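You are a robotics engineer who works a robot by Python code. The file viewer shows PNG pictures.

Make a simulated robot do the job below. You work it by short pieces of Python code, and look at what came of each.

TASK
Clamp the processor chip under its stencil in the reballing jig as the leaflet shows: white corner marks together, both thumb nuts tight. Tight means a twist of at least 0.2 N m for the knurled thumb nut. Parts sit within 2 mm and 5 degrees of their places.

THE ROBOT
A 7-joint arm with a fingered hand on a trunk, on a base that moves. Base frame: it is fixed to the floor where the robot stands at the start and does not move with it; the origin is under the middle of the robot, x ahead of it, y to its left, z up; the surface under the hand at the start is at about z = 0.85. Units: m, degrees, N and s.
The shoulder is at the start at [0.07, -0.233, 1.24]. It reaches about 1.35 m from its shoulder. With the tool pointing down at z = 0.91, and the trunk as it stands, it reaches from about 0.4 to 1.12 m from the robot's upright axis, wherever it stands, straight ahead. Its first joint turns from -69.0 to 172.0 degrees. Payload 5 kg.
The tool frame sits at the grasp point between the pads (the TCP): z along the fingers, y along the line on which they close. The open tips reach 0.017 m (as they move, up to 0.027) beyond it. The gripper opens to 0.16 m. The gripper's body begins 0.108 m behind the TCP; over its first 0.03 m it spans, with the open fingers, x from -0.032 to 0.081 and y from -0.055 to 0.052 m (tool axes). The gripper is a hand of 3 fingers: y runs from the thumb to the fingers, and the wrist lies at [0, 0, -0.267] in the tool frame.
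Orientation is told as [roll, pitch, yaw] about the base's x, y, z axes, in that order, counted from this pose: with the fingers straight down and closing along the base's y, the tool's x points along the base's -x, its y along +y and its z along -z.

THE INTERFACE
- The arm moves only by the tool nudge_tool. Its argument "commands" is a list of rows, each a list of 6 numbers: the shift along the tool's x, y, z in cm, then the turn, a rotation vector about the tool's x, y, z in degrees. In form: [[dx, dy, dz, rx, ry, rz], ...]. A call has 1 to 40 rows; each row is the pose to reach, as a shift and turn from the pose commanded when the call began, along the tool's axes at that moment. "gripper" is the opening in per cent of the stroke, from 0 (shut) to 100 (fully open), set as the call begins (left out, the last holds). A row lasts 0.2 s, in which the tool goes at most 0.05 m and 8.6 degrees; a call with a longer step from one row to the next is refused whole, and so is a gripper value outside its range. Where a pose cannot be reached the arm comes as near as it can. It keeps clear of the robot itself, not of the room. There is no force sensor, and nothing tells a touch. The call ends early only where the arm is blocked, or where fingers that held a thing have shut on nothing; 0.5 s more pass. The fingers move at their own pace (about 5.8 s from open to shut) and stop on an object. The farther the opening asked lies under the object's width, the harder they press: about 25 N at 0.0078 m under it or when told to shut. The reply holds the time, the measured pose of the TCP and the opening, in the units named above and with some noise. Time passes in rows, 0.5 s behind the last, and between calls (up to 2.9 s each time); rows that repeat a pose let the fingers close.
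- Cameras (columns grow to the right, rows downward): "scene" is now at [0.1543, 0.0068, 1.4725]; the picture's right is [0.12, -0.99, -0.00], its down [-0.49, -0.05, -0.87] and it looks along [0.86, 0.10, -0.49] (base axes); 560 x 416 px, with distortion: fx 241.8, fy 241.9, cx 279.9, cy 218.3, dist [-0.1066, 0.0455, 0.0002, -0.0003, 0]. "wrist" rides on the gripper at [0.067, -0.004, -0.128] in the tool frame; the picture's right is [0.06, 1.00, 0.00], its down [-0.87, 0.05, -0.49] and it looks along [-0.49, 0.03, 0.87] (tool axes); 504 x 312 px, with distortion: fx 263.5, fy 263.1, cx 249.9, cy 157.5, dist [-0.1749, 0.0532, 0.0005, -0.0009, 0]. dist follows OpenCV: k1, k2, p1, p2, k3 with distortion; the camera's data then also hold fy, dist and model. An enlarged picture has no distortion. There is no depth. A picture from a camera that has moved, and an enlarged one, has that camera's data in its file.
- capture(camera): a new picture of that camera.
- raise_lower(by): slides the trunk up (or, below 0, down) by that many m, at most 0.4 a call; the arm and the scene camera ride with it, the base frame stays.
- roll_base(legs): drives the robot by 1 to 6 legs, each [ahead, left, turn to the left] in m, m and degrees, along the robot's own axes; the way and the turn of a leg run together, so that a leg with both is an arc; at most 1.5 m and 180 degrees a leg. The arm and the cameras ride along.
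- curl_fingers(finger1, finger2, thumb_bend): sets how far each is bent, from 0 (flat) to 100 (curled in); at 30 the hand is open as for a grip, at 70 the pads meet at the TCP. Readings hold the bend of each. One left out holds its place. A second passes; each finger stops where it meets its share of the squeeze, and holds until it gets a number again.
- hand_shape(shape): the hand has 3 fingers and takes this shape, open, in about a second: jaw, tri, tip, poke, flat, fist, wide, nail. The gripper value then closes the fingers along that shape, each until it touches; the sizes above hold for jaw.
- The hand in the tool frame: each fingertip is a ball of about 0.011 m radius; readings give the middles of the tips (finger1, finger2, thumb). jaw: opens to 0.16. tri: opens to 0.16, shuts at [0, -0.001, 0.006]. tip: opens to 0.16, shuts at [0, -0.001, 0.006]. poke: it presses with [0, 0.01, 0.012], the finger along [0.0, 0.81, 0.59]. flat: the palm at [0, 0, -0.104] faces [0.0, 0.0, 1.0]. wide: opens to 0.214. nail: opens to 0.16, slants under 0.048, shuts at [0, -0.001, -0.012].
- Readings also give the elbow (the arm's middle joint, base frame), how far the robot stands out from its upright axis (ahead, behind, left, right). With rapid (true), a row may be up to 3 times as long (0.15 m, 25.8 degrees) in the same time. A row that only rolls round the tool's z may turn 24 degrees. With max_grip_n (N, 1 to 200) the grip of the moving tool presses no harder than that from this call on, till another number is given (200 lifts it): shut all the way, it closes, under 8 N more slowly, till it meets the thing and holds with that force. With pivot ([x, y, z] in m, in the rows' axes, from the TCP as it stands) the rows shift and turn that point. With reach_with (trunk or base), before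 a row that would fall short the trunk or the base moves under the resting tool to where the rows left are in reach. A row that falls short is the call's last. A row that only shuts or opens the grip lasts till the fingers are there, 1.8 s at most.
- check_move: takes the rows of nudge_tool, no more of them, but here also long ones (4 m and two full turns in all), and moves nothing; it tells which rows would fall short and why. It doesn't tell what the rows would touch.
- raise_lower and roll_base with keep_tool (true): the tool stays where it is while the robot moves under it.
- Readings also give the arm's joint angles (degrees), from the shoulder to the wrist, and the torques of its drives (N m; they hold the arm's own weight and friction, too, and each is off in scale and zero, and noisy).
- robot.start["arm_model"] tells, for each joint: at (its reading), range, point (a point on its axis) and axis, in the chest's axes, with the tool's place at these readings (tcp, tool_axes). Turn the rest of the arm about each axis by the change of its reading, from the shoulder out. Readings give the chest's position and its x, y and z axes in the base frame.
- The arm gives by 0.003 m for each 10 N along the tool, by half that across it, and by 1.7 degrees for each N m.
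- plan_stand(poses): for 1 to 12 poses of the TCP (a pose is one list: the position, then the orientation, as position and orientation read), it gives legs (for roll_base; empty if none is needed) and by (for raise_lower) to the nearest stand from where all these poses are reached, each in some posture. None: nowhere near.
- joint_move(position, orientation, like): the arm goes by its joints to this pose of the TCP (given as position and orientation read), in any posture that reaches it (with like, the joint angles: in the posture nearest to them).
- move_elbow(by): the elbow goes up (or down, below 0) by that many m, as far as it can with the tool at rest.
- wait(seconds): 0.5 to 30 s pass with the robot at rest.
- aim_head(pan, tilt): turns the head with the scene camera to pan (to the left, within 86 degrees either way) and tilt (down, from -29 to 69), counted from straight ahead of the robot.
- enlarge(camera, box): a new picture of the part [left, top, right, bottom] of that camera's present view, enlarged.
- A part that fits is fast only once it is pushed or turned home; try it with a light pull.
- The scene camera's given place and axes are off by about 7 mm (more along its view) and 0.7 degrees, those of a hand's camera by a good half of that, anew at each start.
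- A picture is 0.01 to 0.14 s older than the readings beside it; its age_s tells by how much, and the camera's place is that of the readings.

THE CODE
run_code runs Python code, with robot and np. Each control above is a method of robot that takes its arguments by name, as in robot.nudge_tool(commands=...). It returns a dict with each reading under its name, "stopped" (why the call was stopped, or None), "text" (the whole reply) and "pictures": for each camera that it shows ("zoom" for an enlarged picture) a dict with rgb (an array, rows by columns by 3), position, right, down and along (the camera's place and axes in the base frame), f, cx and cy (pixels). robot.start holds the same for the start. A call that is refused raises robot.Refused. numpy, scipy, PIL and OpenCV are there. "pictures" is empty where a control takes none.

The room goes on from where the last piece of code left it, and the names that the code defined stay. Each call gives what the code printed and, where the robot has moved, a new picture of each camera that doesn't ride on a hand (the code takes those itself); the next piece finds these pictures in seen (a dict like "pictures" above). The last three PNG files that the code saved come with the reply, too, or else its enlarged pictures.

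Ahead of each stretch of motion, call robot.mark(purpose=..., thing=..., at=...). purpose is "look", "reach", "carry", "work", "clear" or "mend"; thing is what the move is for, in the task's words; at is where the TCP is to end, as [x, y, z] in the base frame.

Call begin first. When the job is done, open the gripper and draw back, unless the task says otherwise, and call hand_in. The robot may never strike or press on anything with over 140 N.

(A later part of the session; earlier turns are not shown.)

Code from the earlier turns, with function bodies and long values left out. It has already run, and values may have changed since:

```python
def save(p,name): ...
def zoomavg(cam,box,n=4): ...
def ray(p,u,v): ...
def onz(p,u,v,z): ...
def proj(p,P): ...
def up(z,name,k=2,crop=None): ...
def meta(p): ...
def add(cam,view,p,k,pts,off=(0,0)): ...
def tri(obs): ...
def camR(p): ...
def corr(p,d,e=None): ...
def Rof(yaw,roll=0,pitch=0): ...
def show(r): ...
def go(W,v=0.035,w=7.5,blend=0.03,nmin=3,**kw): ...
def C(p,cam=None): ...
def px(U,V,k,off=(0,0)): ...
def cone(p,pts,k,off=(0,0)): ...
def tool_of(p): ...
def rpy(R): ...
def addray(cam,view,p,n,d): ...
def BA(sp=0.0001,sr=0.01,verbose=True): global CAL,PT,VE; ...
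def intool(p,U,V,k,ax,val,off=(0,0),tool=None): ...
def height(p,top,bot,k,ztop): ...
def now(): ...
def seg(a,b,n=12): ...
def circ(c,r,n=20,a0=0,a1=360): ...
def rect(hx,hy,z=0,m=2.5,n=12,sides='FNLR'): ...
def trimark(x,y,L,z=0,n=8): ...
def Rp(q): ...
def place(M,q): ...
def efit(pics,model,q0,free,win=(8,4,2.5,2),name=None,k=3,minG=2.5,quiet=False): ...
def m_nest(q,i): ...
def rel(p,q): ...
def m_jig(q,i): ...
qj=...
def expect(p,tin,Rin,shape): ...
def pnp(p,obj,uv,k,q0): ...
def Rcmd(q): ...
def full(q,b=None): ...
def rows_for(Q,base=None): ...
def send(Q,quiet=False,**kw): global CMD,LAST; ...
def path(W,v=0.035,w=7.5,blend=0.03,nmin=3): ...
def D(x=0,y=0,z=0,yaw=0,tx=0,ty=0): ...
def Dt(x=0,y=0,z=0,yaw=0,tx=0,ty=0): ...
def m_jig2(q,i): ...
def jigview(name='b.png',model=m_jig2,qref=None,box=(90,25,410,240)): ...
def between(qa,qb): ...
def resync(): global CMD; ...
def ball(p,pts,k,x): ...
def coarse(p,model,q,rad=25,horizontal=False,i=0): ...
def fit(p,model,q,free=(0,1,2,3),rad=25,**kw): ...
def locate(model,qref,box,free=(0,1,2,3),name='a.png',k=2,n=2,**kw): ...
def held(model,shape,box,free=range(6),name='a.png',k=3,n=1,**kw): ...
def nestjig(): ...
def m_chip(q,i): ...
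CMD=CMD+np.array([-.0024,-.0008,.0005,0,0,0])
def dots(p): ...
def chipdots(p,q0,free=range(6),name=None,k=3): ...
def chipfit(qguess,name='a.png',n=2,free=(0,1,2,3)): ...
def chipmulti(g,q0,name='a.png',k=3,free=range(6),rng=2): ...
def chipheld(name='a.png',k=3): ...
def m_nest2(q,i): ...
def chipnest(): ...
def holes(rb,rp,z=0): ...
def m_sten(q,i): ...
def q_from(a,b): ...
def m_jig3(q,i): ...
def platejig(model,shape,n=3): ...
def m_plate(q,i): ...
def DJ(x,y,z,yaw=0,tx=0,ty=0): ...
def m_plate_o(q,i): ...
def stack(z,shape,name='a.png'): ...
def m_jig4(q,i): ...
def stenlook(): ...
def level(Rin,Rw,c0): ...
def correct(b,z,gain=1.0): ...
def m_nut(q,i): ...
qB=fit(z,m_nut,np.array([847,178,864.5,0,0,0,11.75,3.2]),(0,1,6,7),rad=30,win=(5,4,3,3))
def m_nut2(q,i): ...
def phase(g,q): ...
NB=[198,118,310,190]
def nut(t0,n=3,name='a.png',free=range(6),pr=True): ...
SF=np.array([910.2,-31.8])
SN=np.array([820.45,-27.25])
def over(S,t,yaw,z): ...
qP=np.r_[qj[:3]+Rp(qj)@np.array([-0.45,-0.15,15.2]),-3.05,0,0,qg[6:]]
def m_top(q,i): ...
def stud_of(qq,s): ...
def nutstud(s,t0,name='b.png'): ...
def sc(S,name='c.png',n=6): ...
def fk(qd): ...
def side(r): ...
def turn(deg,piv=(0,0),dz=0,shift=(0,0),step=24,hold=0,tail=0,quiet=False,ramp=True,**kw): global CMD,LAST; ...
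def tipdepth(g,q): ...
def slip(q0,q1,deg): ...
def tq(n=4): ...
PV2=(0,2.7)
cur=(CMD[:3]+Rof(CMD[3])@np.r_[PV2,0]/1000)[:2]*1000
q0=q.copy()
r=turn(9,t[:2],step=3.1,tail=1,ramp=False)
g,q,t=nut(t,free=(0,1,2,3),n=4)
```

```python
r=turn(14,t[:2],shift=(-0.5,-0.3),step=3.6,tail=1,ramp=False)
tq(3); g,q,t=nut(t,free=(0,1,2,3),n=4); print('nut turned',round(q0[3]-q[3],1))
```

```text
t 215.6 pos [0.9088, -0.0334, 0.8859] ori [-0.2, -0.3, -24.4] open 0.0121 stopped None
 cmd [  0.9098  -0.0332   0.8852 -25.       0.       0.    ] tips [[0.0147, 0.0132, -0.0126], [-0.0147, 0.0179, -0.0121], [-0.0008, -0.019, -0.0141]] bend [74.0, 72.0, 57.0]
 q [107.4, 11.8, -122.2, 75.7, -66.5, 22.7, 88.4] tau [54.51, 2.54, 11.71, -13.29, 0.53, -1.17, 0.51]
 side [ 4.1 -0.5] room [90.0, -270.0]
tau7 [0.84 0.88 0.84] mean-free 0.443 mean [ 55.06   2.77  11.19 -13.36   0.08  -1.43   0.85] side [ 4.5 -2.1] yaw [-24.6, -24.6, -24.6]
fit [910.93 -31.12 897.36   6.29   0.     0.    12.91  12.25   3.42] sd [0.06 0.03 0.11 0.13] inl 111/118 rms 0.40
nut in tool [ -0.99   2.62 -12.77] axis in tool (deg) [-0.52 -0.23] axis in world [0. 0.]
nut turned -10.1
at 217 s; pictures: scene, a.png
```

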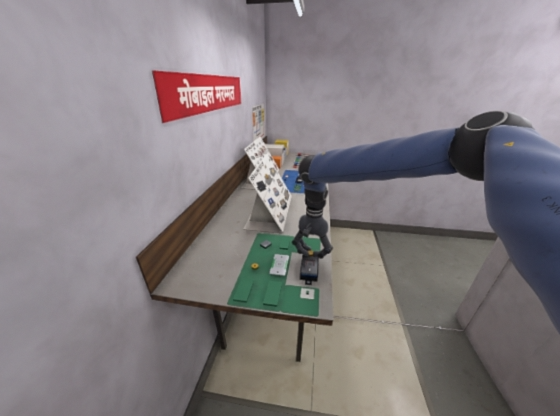

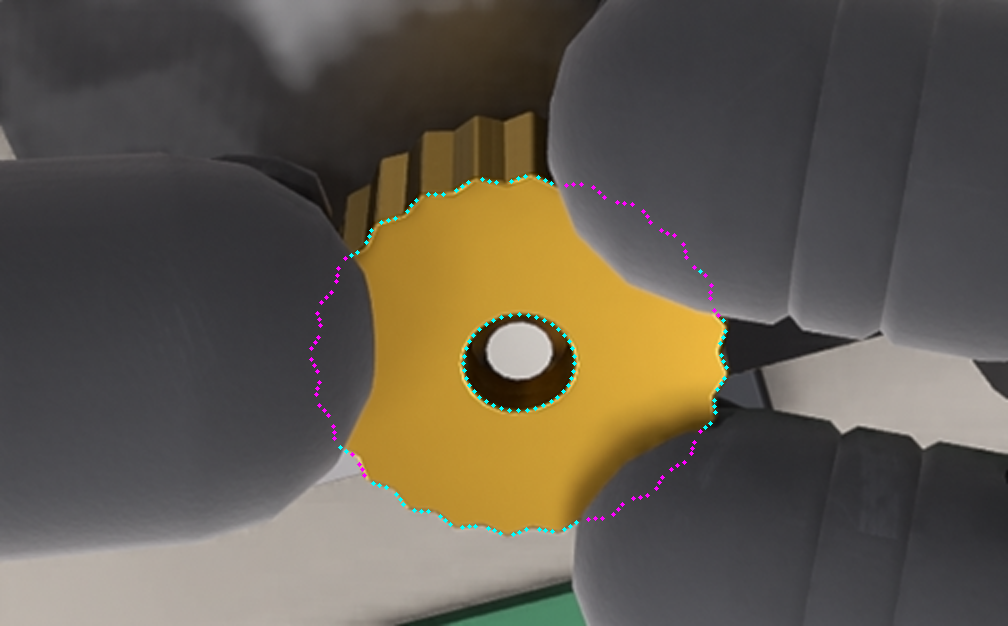

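```python
def yawm(n=12): return np.mean([now()[0][3] for i in range(n)])
y0=yawm(); pa=zoomavg('wrist',[0,0,504,312],3)
robot.mark(purpose='clear',thing='thumb nut',at=[0.9098,-0.0332,0.92])
r=send([CMD.copy()]*3,gripper=19)
y1=yawm(); pb=zoomavg('wrist',[0,0,504,312],3); print('yaw',y0,y1,'-> N m',(y0-y1)/1.7)
g,q,t=nut(t,free=(0,1,2,3),n=4); qA_end=q.copy(); print(tipdepth(g,q))
up(pb,'b.png',2)
```

```text
t 218.7 pos [0.9115, -0.0341, 0.8875] ori [-0.1, -0.1, -25.0] open 0.0311 stopped None
 cmd [  0.9098  -0.0332   0.8852 -25.       0.       0.    ] tips [[0.0141, 0.0266, -0.0104], [-0.0153, 0.026, -0.0107], [0.0002, -0.0282, -0.0121]] bend [67.0, 67.0, 53.0]
 q [107.3, 11.9, -122.0, 75.5, -66.5, 22.8, 88.7] tau [52.94, 0.64, 11.64, -9.78, 0.1, -0.04, 0.42]
yaw -24.58708033747259 -25.029204182230227 -> N m 0.26007284985743445
fit [911.85 -31.71 896.76   6.9    0.     0.    12.91  12.25   3.42] sd [0.04 0.01 0.07 0.09] inl 170/184 rms 0.38
nut in tool [  0.76   2.59 -11.75] axis in tool (deg) [-0.18  0.  ] axis in world [0. 0.]
1.6
at 219 s; pictures: scene, a.png, b.png
```

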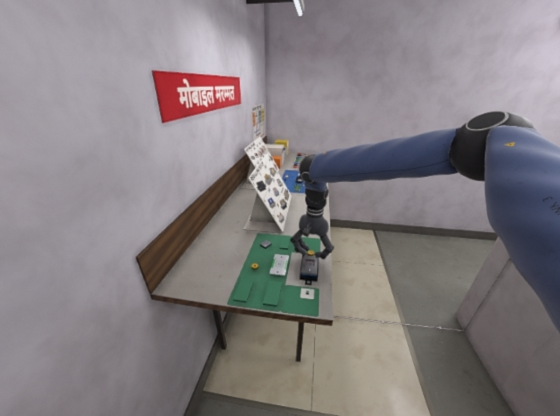

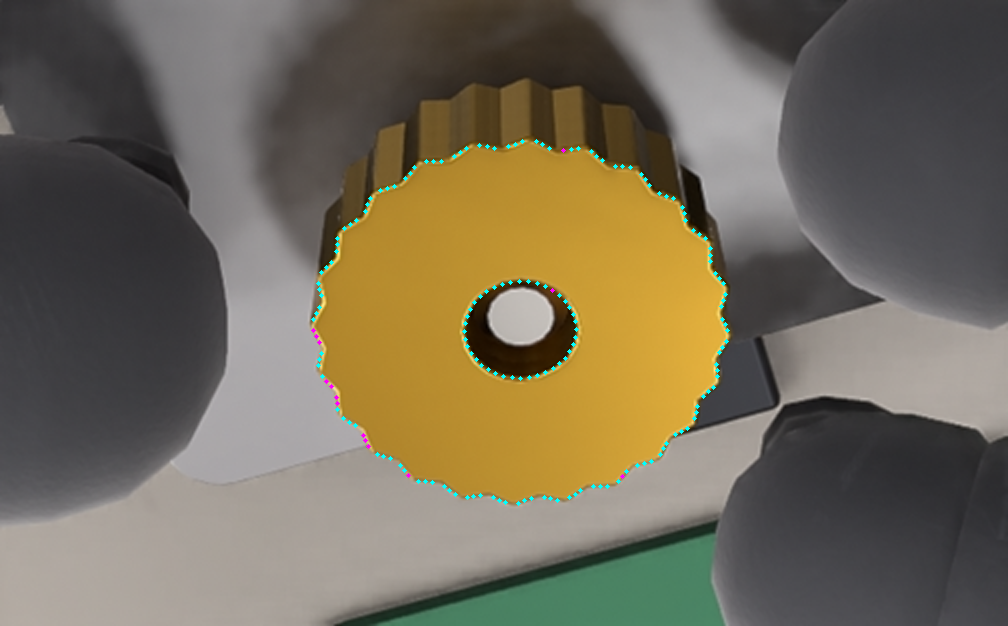

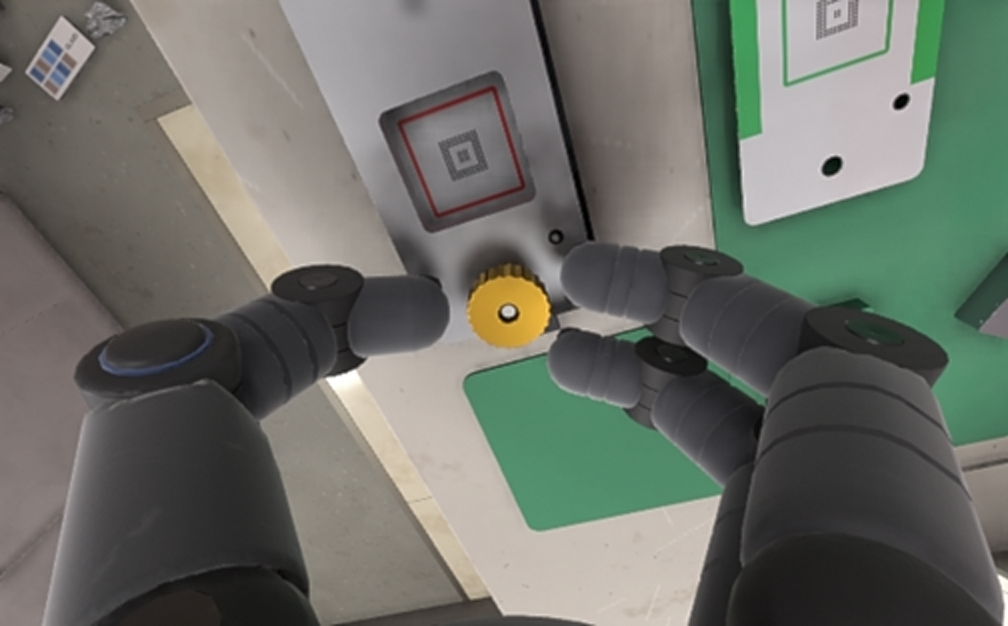

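```python
robot.mark(purpose='work',thing='thumb nut',at=[0.9098,-0.0332,0.885])
q0=q.copy()
r=turn(35,(0,2.7),dz=0.3,shift=(-0.4,0),hold=5,step=5.1,tail=1,ramp=False,gripper=0,max_grip_n=30)
print('lag',yawm()-CMD[3])
tq(3); print('lag',yawm()-CMD[3]); g,q,t=nut(t,free=(0,1,2,3),n=4); print('nut turned',round((q0[3]-q[3]+2)%15-2,1))
```

```text
t 222.3 pos [0.9078, -0.0311, 0.8873] ori [-0.3, -0.4, -59.4] open 0.0107 stopped None
 cmd [  0.9082  -0.0321   0.8849 -60.       0.       0.    ] tips [[0.0158, 0.0127, -0.0119], [-0.0148, 0.0175, -0.0108], [-0.0004, -0.0183, -0.0145]] bend [73.0, 71.0, 58.0]
 q [104.4, 13.0, -115.9, 74.5, -72.3, 18.8, 120.6] tau [52.69, 4.53, 10.9, -8.34, -1.58, -0.56, 0.95]
 side [-0.9 -4.9] room [50.0, -310.0]
lag 0.7698016014959208
tau7 [0.86 0.84 0.94] mean-free 0.47 mean [52.87  4.14 10.39 -9.11 -1.76 -0.59  0.88] side [-1.  -5.5] yaw [-59.4, -59.4, -59.4]
lag 0.8203827346983701
fit [911.49 -31.57 897.57   2.91   0.     0.    12.91  12.25   3.42] sd [0.05 0.07 0.13 0.16] inl 115/120 rms 0.40
nut in tool [ -1.65   3.3  -11.6 ] axis in tool (deg) [-0.59 -0.32] axis in world [0. 0.]
nut turned 4.0
at 224 s; pictures: scene, a.png
```

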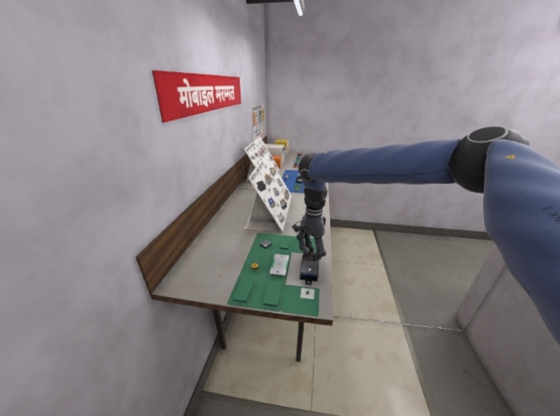

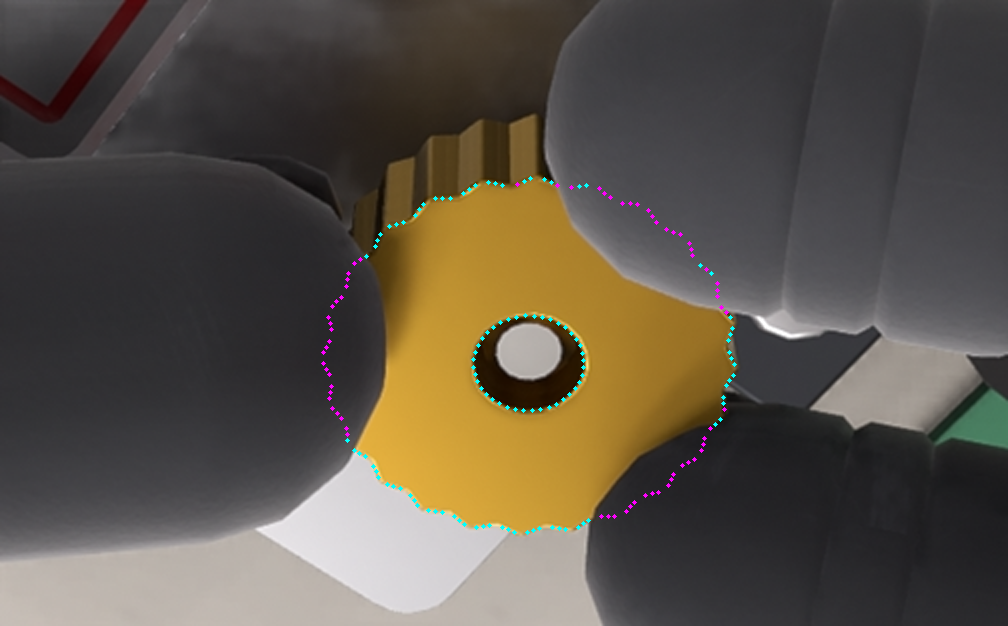

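```python
robot.mark(purpose='clear',thing='thumb nut',at=[0.908,-0.032,0.92])
W=[D(0,0,36),np.r_[qB[:2]/1000+[0.0008,0.0005],0.91,70,0,0],np.r_[qB[:2]/1000+[0.0008,0.0005],0.872,70,0,0]]
Q=path(W,blend=0.016,w=8.2); print(len(Q))
r=send([CMD.copy()]*2,gripper=19)
g,q,t=nut(t,free=(0,1,2,3),n=3,name=None); qA_end=q.copy(); print('lag',yawm()-CMD[3])
robot.mark(purpose='reach',thing='second thumb nut',at=[qB[0]/1000,qB[1]/1000,0.857])
r=send(Q)
NB0=NB; NB=[198,103,310,175]
g,q,t=nut([0,1.5,8.5],free=(0,1,2,3)); NB=NB0
```

```text
21
t 225.2 pos [0.908, -0.0335, 0.8864] ori [-0.2, 0.0, -59.9] open 0.0324 stopped None
 cmd [  0.9082  -0.0321   0.8849 -60.       0.       0.    ] tips [[0.0153, 0.0276, -0.0105], [-0.015, 0.0258, -0.0119], [-0.0004, -0.0266, -0.0143]] bend [67.0, 67.0, 53.0]
 q [104.5, 13.3, -116.2, 74.7, -71.5, 19.2, 121.2] tau [53.82, 0.57, 12.48, -7.58, 0.17, 0.02, 0.36]
fit [911.49 -31.32 897.55   3.53   0.     0.    12.91  12.25   3.42] sd [0.02 0.03 0.07 0.08] inl 174/184 rms 0.36
nut in tool [ -0.15   4.02 -12.41] axis in tool (deg) [ 0.04 -0.09] axis in world [0. 0.]
lag 0.07675530588787183
t 230.4 pos [0.8467, 0.177, 0.8726] ori [-0.1, 0.2, 69.9] open 0.0309 stopped None
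 cmd [ 0.8476  0.178   0.872  70.      0.      0.    ] tips [[0.0143, 0.0262, -0.0117], [-0.015, 0.0258, -0.0119], [-0.0004, -0.0266, -0.0129]] bend [67.0, 67.0, 53.0]
 q [110.3, -6.1, -127.4, 73.7, -56.8, 29.6, 12.1] tau [50.75, 9.04, 10.09, -11.99, 0.12, -0.08, 0.42]
fit [847.96 177.91 864.84  -7.33   0.     0.    12.91  12.25   3.42] sd [0.01 0.03 0.06 0.07] inl 183/184 rms 0.29
nut in tool [0.75 0.5  6.88] axis in tool (deg) [ 0.24 -0.09] axis in world [ 0. -0.]
at 230 s; pictures: scene, a.png
```

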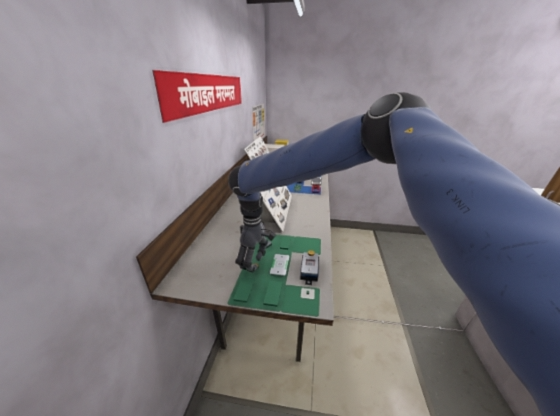

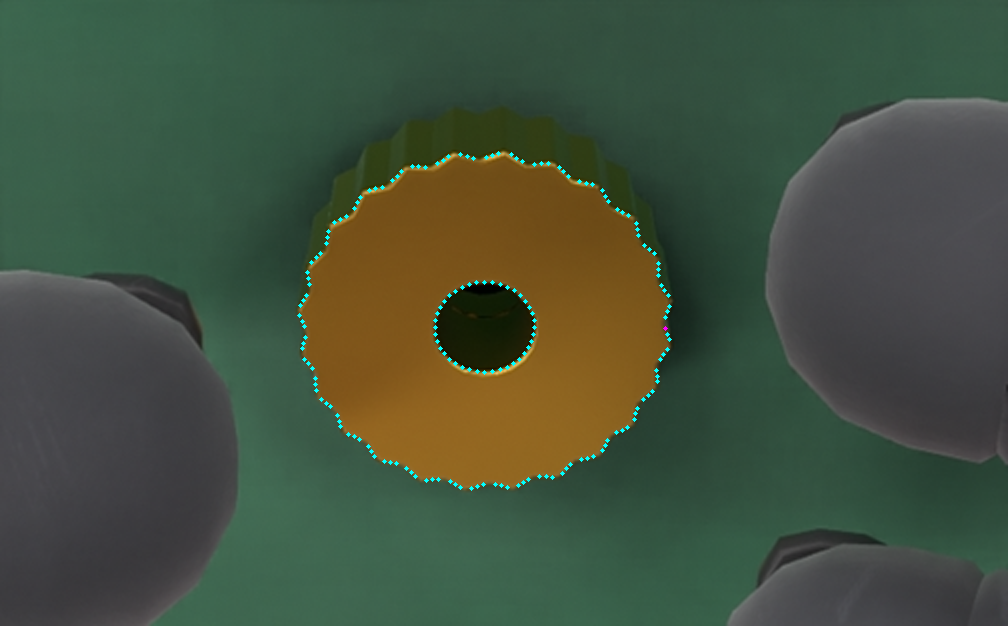

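```python
r=send([Dt(0.4,-0.3,-4),Dt(0.7,-0.6,-9),Dt(0.7,-0.6,-12.2),Dt(0.7,-0.6,-13.4)])
g,q,t=nut([0,1.5,-6.3],free=(0,1,2,3),name=None)
if abs(t[0])<1.6 and abs(t[1]-1.5)<1.6 and -7.6<t[2]<-5.2:
    r=send([CMD.copy()]*5,gripper=0,max_grip_n=15)
    g,q,t=nut(t)
```

```text
t 231.5 pos [0.8484, 0.1766, 0.8581] ori [0.0, 0.3, 69.9] open 0.0309 stopped None
 cmd [ 0.848   0.1771  0.8586 70.      0.      0.    ] tips [[0.0143, 0.0262, -0.0117], [-0.015, 0.0258, -0.0119], [-0.0004, -0.0266, -0.0129]] bend [67.0, 67.0, 53.0]
 q [109.2, -6.2, -127.7, 73.3, -56.5, 28.8, 11.9] tau [51.1, 8.66, 10.33, -11.7, 0.16, -0.14, 0.5]
fit [848.18 177.81 863.89  -7.27   0.     0.    12.91  12.25   3.42] sd [0.01 0.04 0.07 0.09] inl 184/184 rms 0.34
nut in tool [ 0.19  1.91 -7.99] axis in tool (deg) [ 0.17 -0.04] axis in world [ 0. -0.]
at 232 s; pictures: scene, 1088_zoom.png, 1089_zoom.png, 1090_zoom.png
```

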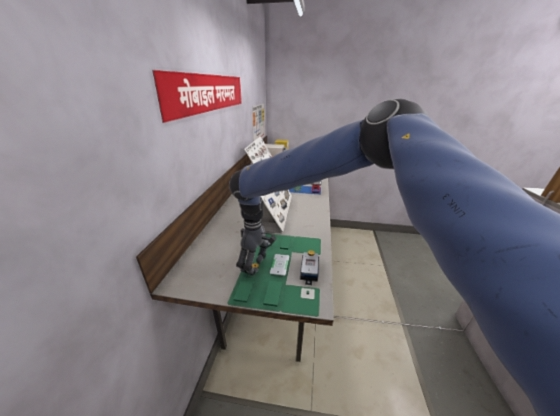

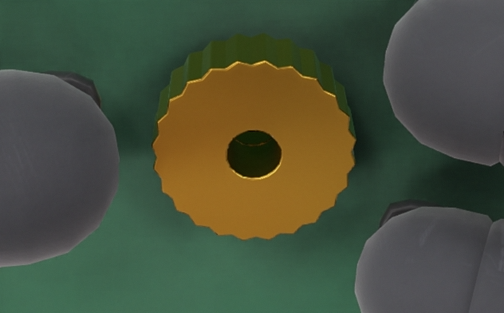

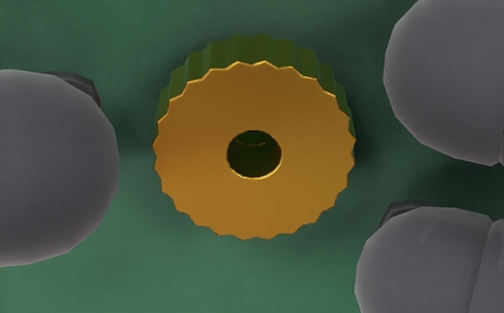

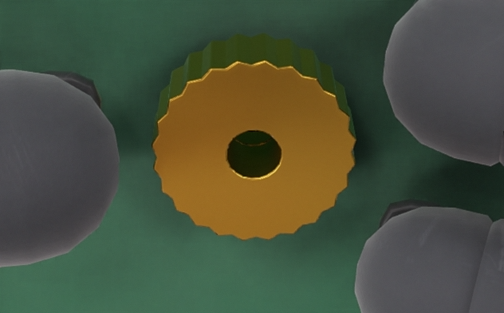

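```python
r=send([D(0,0,1.0)]*5,gripper=0,max_grip_n=15)
g,q,t=nut([0,1.5,-6.6])
```

```text
t 233.7 pos [0.8492, 0.1757, 0.8597] ori [-0.1, 0.3, 69.9] open 0.0126 stopped None
 cmd [ 0.848   0.1771  0.8596 70.      0.      0.    ] tips [[0.0152, 0.0159, -0.0111], [-0.0152, 0.0156, -0.011], [-0.0002, -0.0197, -0.0129]] bend [72.0, 72.0, 57.0]
 q [109.3, -6.2, -127.6, 73.4, -56.5, 28.9, 11.9] tau [50.4, 7.33, 9.52, -11.84, -0.1, -0.08, 0.42]
fit [847.22 176.88 864.27  -7.17   1.09  -0.22  12.91  12.25   3.42] sd [0.03 0.1  0.19 0.1  0.22 0.18] inl 140/141 rms 0.32
nut in tool [ 0.34  1.26 -6.6 ] axis in tool (deg) [ 1.31 -0.04] axis in world [-0.35 -1.05]
at 234 s; pictures: scene, a.png
```

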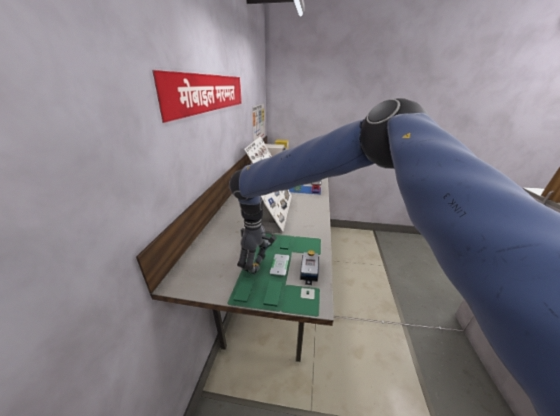

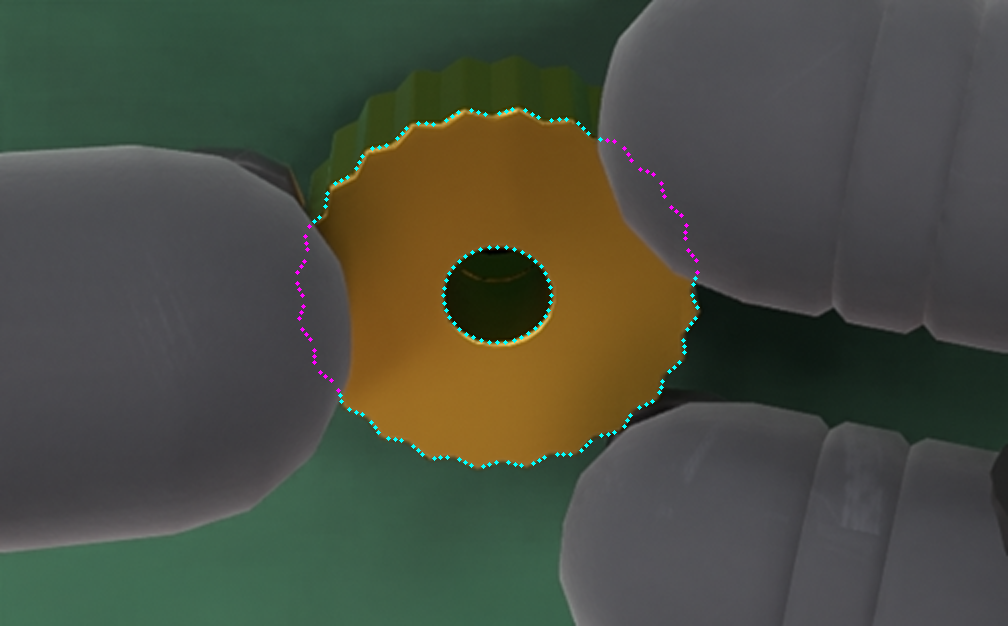

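```python
robot.mark(purpose='carry',thing='second thumb nut',at=[0.8205,-0.0273,0.897])
SNc=SN+[1.4,1.2]
W=[D(0,0,54,yaw=15),over(SNc,t,226,0.913),over(SNc,t,228,0.9045)]
Q=path(W,v=0.018,w=8.4,blend=0.014); print(len(Q)); c=robot.check_move(commands=rows_for(Q))['text']; print(c)
if 'every row' in c:
    r=send(Q); print(r["joints allow a turn about the tool's z of"])
    g,q,t=nut(t)
    p=zoomavg('wrist',[60,0,360,190],3); qq=fit(p,m_top,qP,(0,1,2,3),rad=8,name='b.png',k=2,win=(3,2,2,1.5))
    T,R=tool_of(p); print('nut top - stud foot',(T*1000+R@t-stud_of(qq,-1)).round(2)); z=sc(SN)
```

```text
27
every row is in reach
fingertips at the last pose, as now bent (base frame): [[0.843, -0.026, 0.917], [0.823, -0.048, 0.917], [0.806, -0.013, 0.918]]
t 239.7 pos [0.8219, -0.0256, 0.9064] ori [0.1, -0.2, -132.0] open 0.0122 stopped None
 cmd [  0.8207  -0.0255   0.9045 228.       0.       0.    ] tips [[0.0152, 0.0159, -0.0111], [-0.0152, 0.0156, -0.011], [-0.0002, -0.0197, -0.0129]] bend [72.0, 72.0, 57.0]
 q [116.8, 12.6, -130.0, 92.8, -55.6, 24.2, -149.6] tau [48.99, 0.79, 11.02, -10.21, -0.07, -0.18, 0.42]
[330.0, -30.0]
fit [821.28 -25.6  912.36   1.35  -1.03   0.42  12.91  12.25   3.42] sd [0.08 0.11 0.24 0.14 0.34 0.22] inl 131/140 rms 0.39
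nut in tool [ 0.35  1.21 -6.73] axis in tool (deg) [ 0.67 -0.38] axis in world [0.39 1.04]
fit [865.97 -28.82 885.83  -3.04   0.     0.    58.07  28.99  17.95  17.92   3.3    2.37] sd [0.02 0.02 0.07 0.03] inl 110/119 rms 0.26
nut top - stud foot [-0.11  0.7  26.53]
at 240 s; pictures: scene, a.png, b.png, c.png
```

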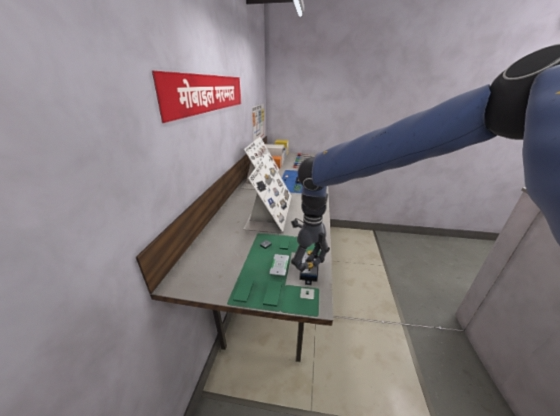

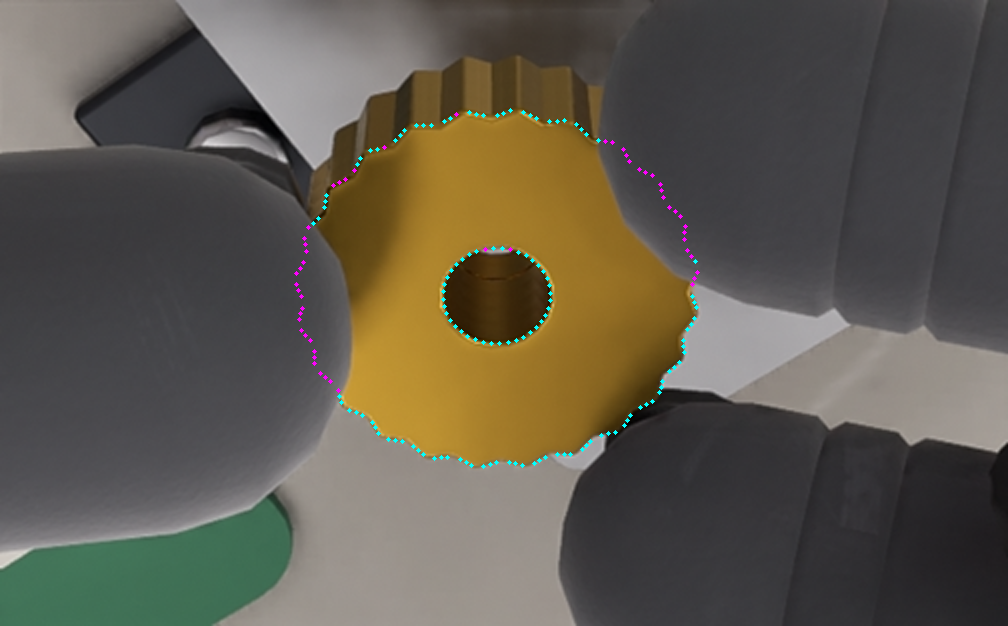

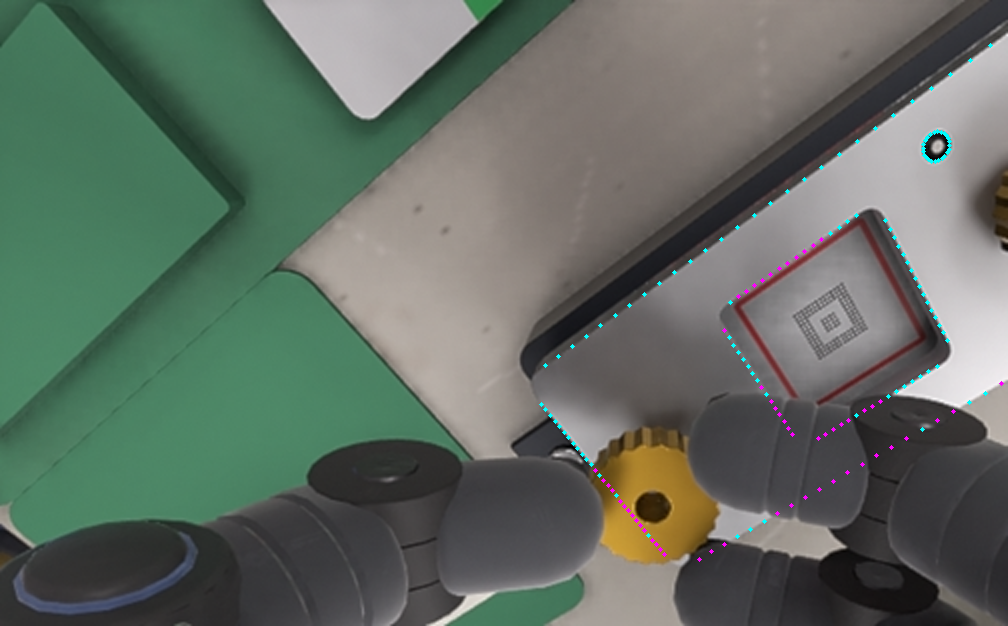

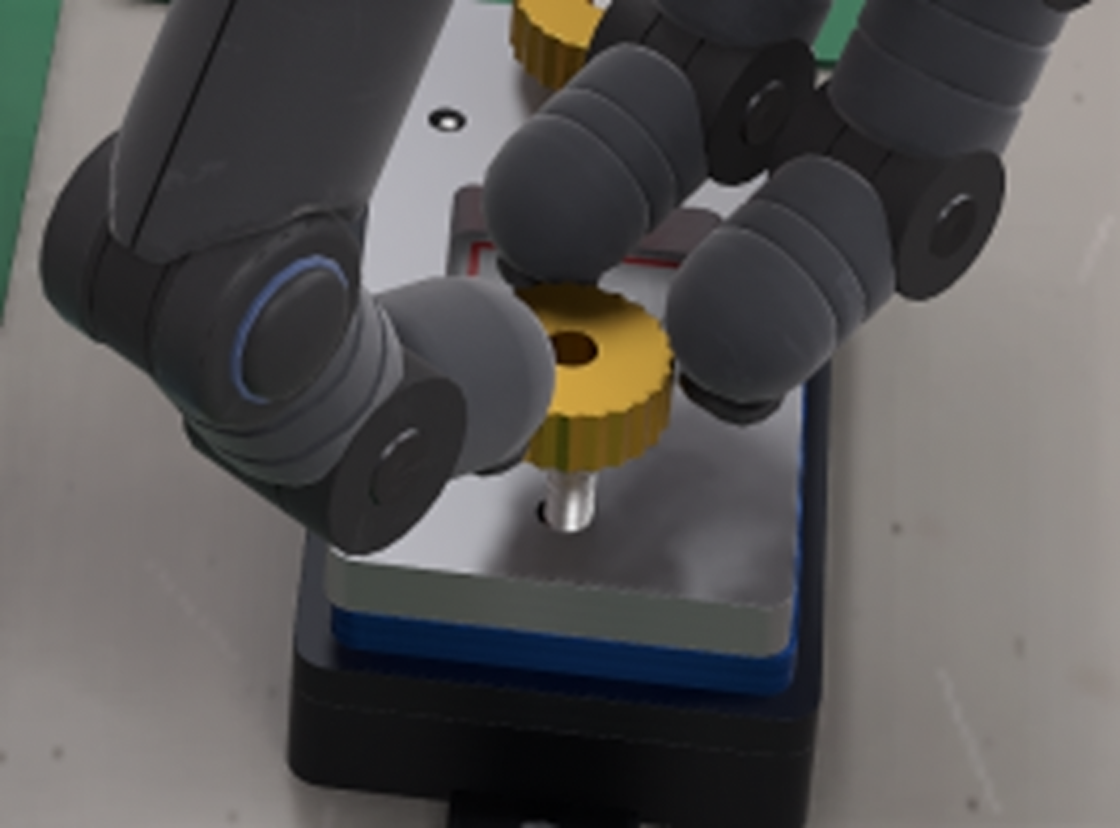

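```python
cz=C(z)
def m_stud(q,i):
    v=q[:2]-np.array(cz['position'])[:2]*1000; a=np.degrees(np.arctan2(v[1],v[0])); n=np.array([-v[1],v[0],0])/np.linalg.norm(v)*3
    return np.vstack([circ((0,0,0),3,20,a+95,a+265),seg(n+[0,0,.5],n+[0,0,5.5],10),seg(-n+[0,0,.5],-n+[0,0,5.5],10)])
z=sc(SN,n=10); cz=C(z)
b_=onz(cz,*px(569,514,2),0.885)*1000
qs=efit([z],m_stud,np.r_[b_,0,0,0],(0,1),win=(2,1.5,1.5),name='b.png',k=2)
a=onz(cz,*px(572,348,2),0.885+0.0265)*1000
qn_=efit([z],m_nut,np.r_[a,0,0,0,12.57,3.35],(0,1),win=(3,2,2),name='a.png',k=2)
print('scene offset',(qn_[:3]-qs[:3]).round(2))
qjj=fit(p,lambda q,i: rect(62,33,m=6,n=30),qj,(0,1,2),rad=5,name='c.png',k=2,win=(2,2,1.5))
print('via jig',(T*1000+R@t-(qjj[:3]+Rp(qjj)@np.array([-45,0,15]))).round(2), 'plate in jig',between(qq,qjj).round(2))
```

```text
fit [819.58 -27.01 885.     0.     0.     0.  ] sd [0.07 0.03] inl 36/39 rms 0.38
fit [819.86 -25.46 911.5    0.     0.     0.    12.57   3.35] sd [0.04 0.04] inl 80/94 rms 0.39
scene offset [ 0.27  1.55 26.5 ]
fit [863.79 -26.85 867.49  -2.93   0.     0.    62.01  33.01  20.51  17.55  29.08  25.66   8.7 ] sd [0.13 0.05 0.35] inl 45/50 rms 0.25
via jig [ 2.43 -1.05 29.87] plate in jig [ 2.28 -1.85 18.34 -0.11  0.    0.  ]
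at 240 s; pictures: b.png, a.png, c.png
```

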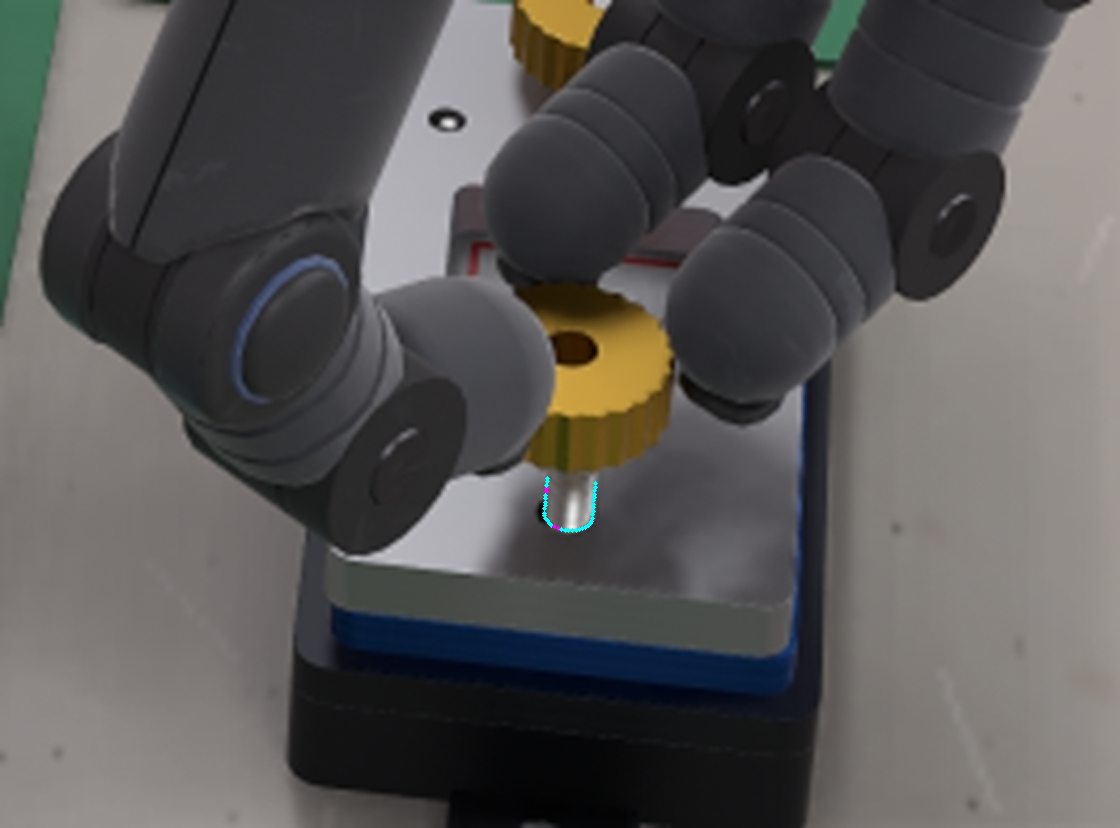

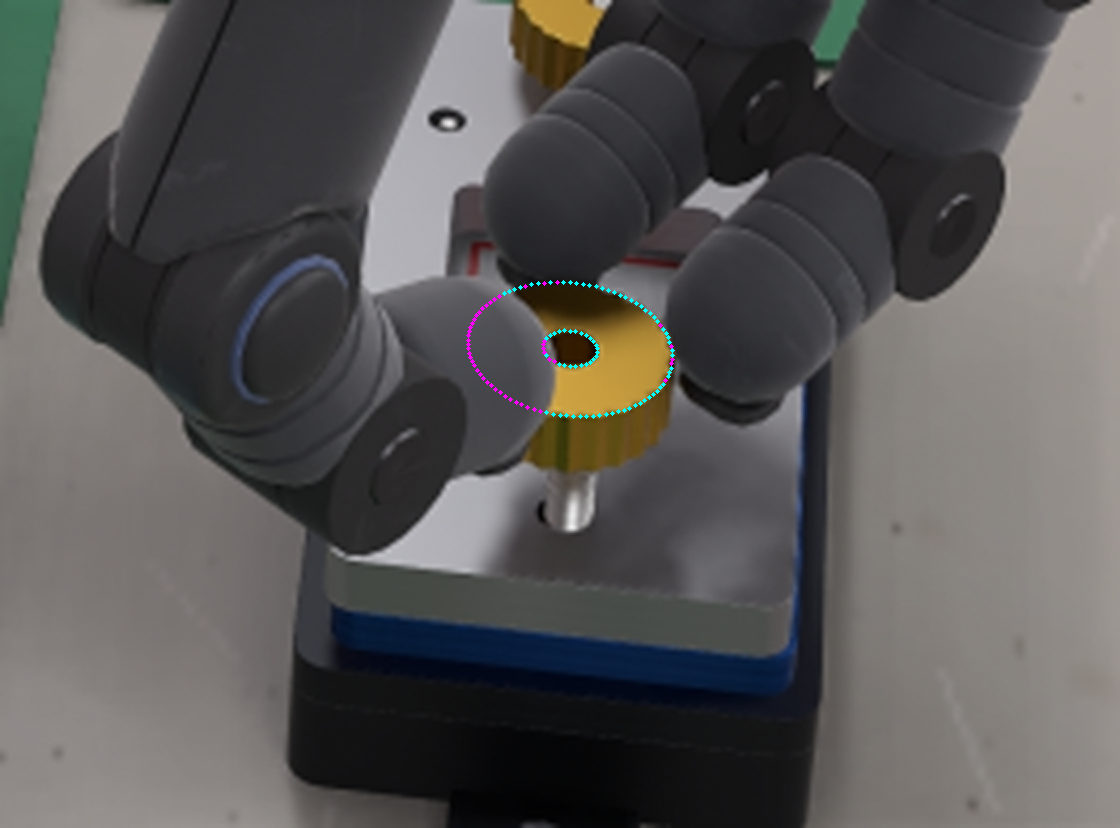

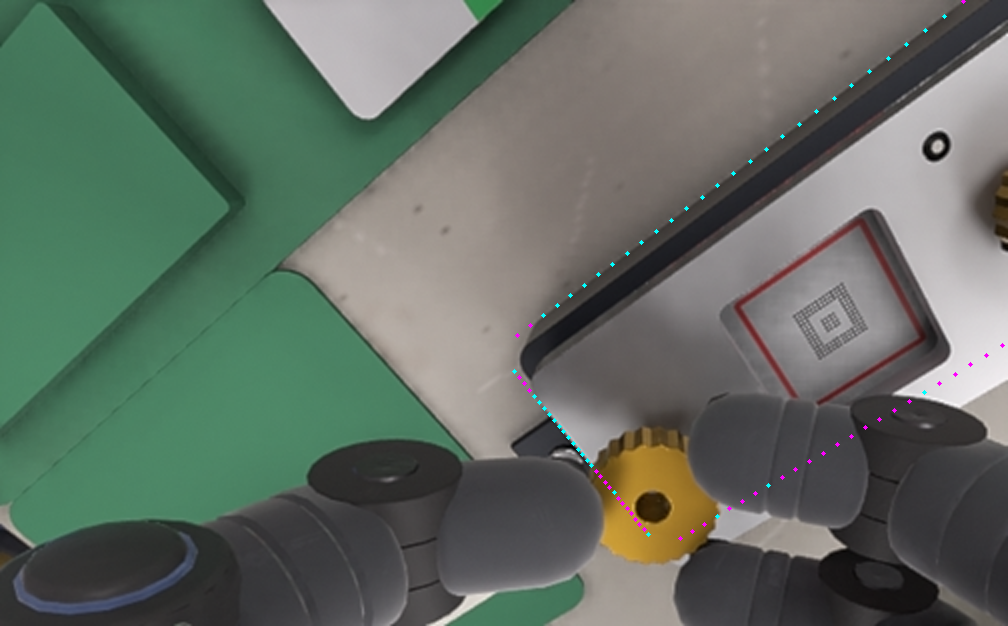

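```python
def near(t):
    g,q,t=nut(t,free=(0,1,2,3))
    p=zoomavg('wrist',[160,0,460,190],3); qq=fit(p,m_top,qP,(0,1,2,3),rad=8,name='b.png',k=2,win=(3,2,2,1.5))
    T,R=tool_of(p); d=T*1000+R@t-stud_of(qq,-1)+[0,0.6,0]; print('nut top - stud foot',d.round(2))
    z=sc(SN); c=C(z); qn_=fit(z,m_nut,np.r_[qs[:3]+d,0,0,0,12.57,3.35],(0,1),rad=10,win=(3,2,2),name='c.png',k=2,quiet=True); print('scene',(qn_[:3]-qs[:3]).round(2))
    return g,q,t,d
r=send([D(0,-0.6,-1.3),D(0,-0.9,-2.6)])
g,q,t,d=near(t)
if np.hypot(*d[:2])<0.7:
    r=send([D(0,0,-1.5),D(0,0,-3.2),D(0,0,-4.5)]); print(side(r)[0])
    g,q,t,d=near(t)
```

```text
t 240.6 pos [0.8206, -0.0257, 0.902] ori [0.1, -0.2, -132.0] open 0.0122 stopped None
 cmd [  0.8207  -0.0264   0.9019 228.       0.       0.    ] tips [[0.0152, 0.0159, -0.0111], [-0.0152, 0.0156, -0.011], [-0.0002, -0.0197, -0.0129]] bend [72.0, 72.0, 57.0]
 q [116.5, 12.7, -130.1, 92.9, -55.5, 24.0, -149.6] tau [49.03, 1.38, 11.1, -10.45, 0.17, -0.23, 0.42]
fit [821.27 -27.15 908.38   1.3    0.     0.    12.91  12.25   3.42] sd [0.05 0.07 0.15 0.18] inl 131/140 rms 0.44
nut in tool [ 0.66  1.2  -7.35] axis in tool (deg) [-0.36  0.09] axis in world [0. 0.]
fit [865.86 -29.33 884.58  -3.03   0.     0.    58.07  28.99  17.95  17.92   3.3    2.37] sd [0.02 0.02 0.06 0.03] inl 133/147 rms 0.26
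nut top - stud foot [-0.01  0.28 23.8 ]
scene [-0.43  0.25 23.8 ]
t 241.6 pos [0.8217, -0.0271, 0.8982] ori [0.1, -0.2, -132.0] open 0.0122 stopped None
 cmd [  0.8207  -0.0264   0.8974 228.       0.       0.    ] tips [[0.0152, 0.0159, -0.0111], [-0.0152, 0.0156, -0.011], [-0.0002, -0.0197, -0.0129]] bend [72.0, 72.0, 57.0]
 q [116.2, 12.7, -130.2, 92.7, -55.4, 23.8, -149.6] tau [49.02, 0.44, 10.78, -10.69, -0.07, -0.24, 0.41]
[ 0.31887842 -0.48957641]
fit [822.63 -27.74 904.48   0.84   0.     0.    12.91  12.25   3.42] sd [0.05 0.07 0.16 0.19] inl 126/141 rms 0.45
nut in tool [ 0.56  1.16 -7.16] axis in tool (deg) [-0.35  0.07] axis in world [0. 0.]
fit [866.69 -29.21 884.76  -3.05   0.     0.    58.07  28.99  17.95  17.92   3.3    2.37] sd [0.02 0.03 0.07 0.04] inl 134/145 rms 0.31
nut top - stud foot [ 0.52 -0.45 19.73]
scene [-0.02 -0.5  19.73]
at 242 s; pictures: scene, a.png, b.png, c.png
```

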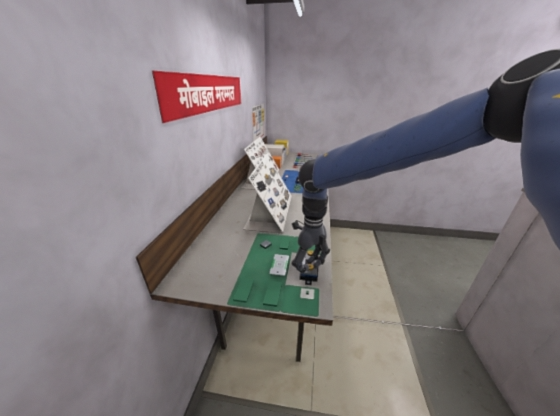

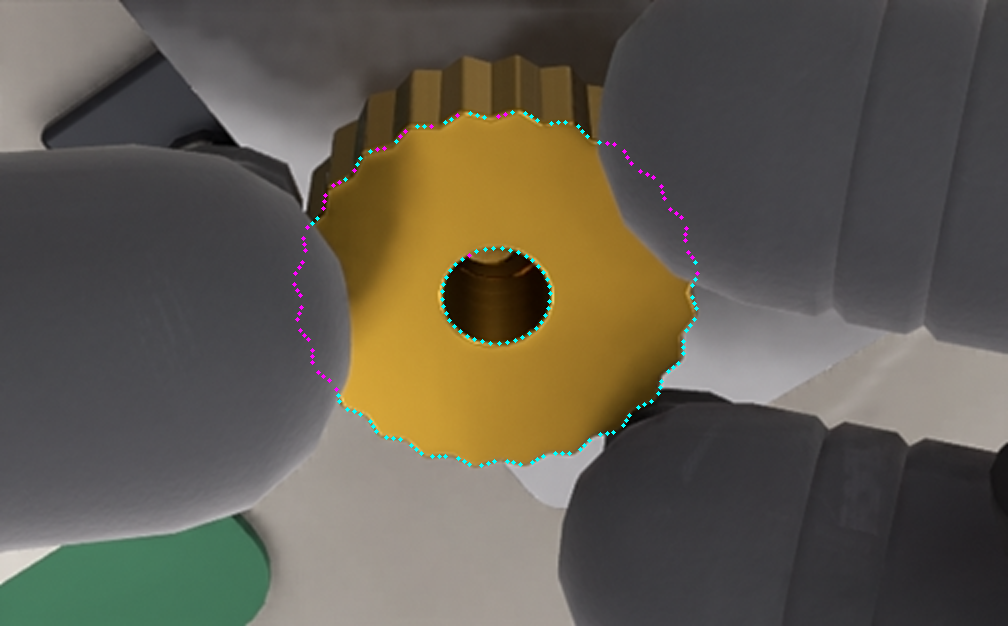

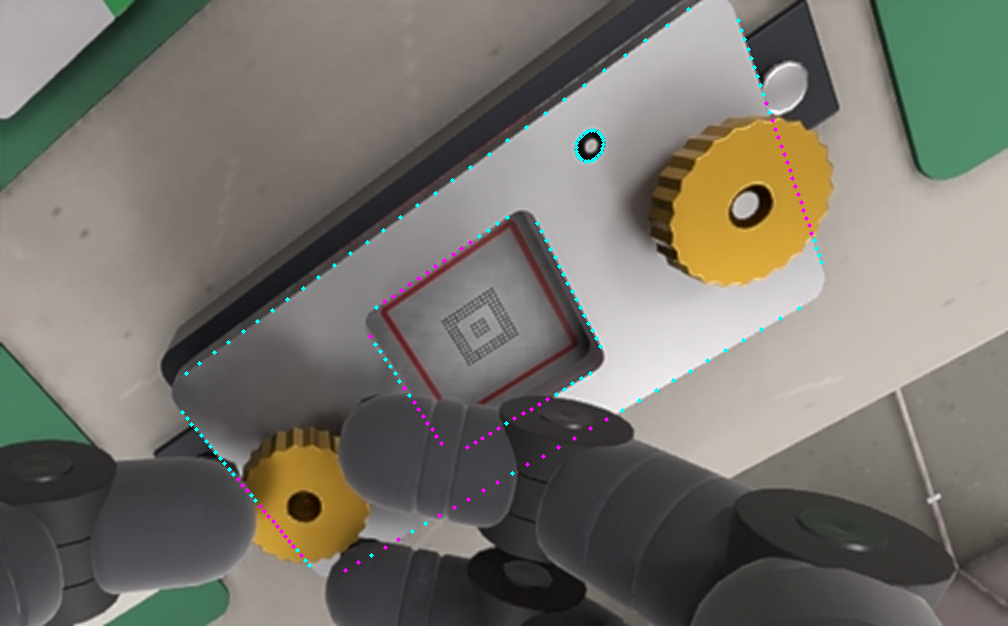

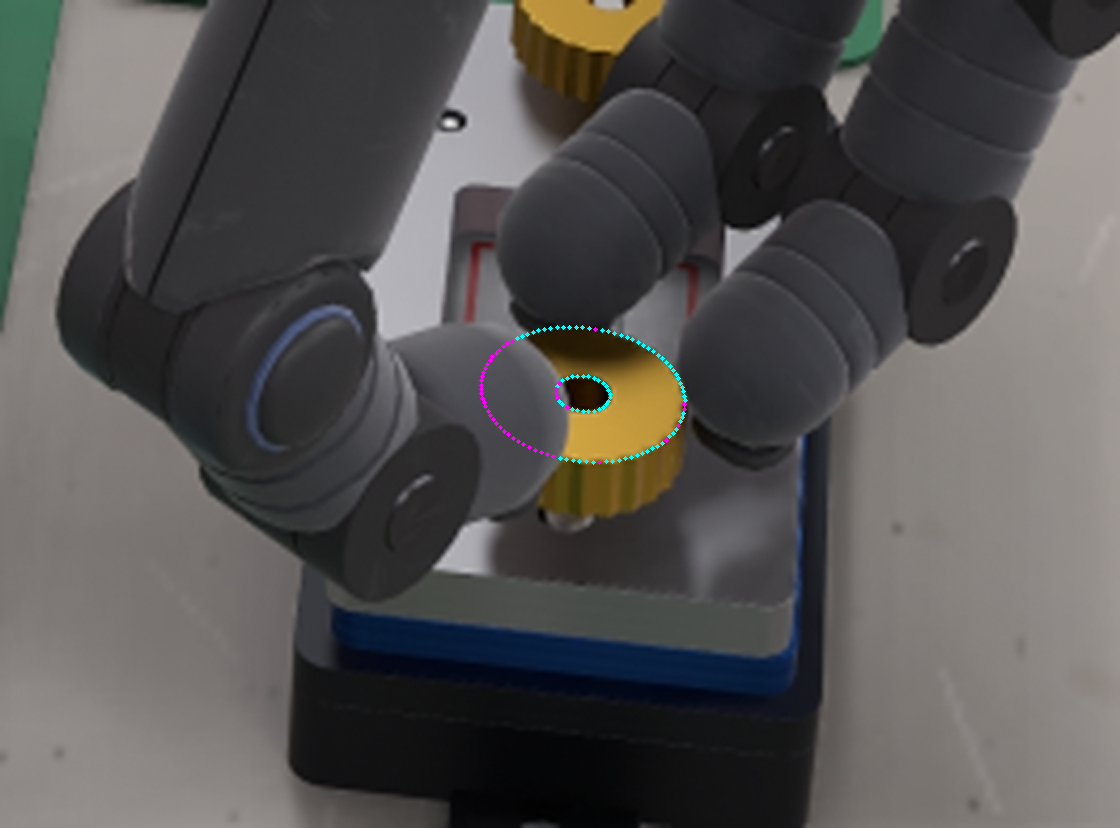

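```python
r=send([D(-0.1,0.1,-1.5),D(-0.2,0.2,-2.8)]); print(side(r)[0])
g,q,t,d=near(t); print('tip depth',tipdepth(g,q))
```

```text
t 242.3 pos [0.8221, -0.0271, 0.8978] ori [0.0, -0.2, -132.0] open 0.0109 stopped None
 cmd [  0.8205  -0.0262   0.8946 228.       0.       0.    ] tips [[0.0146, 0.0149, -0.0115], [-0.0154, 0.0153, -0.0112], [0.0003, -0.0211, -0.0129]] bend [73.0, 72.0, 57.0]
 q [116.1, 12.7, -130.2, 92.6, -55.3, 23.9, -149.8] tau [45.48, 1.76, 9.07, -10.03, -0.44, -0.48, 0.41]
[ 0.97425632 -1.74584451]
fit [822.2  -27.63 901.54   0.75   0.     0.    12.91  12.25   3.42] sd [0.05 0.07 0.14 0.16] inl 128/137 rms 0.40
nut in tool [ 0.11  0.44 -4.56] axis in tool (deg) [-0.32 -0.03] axis in world [0. 0.]
fit [866.69 -29.19 884.82  -3.02   0.     0.    58.07  28.99  17.95  17.92   3.3    2.37] sd [0.02 0.02 0.06 0.03] inl 136/143 rms 0.31
nut top - stud foot [ 0.09 -0.35 16.72]
scene [ 0.81 -0.03 16.72]
tip depth 5.75
at 242 s; pictures: scene, a.png, b.png, c.png
```

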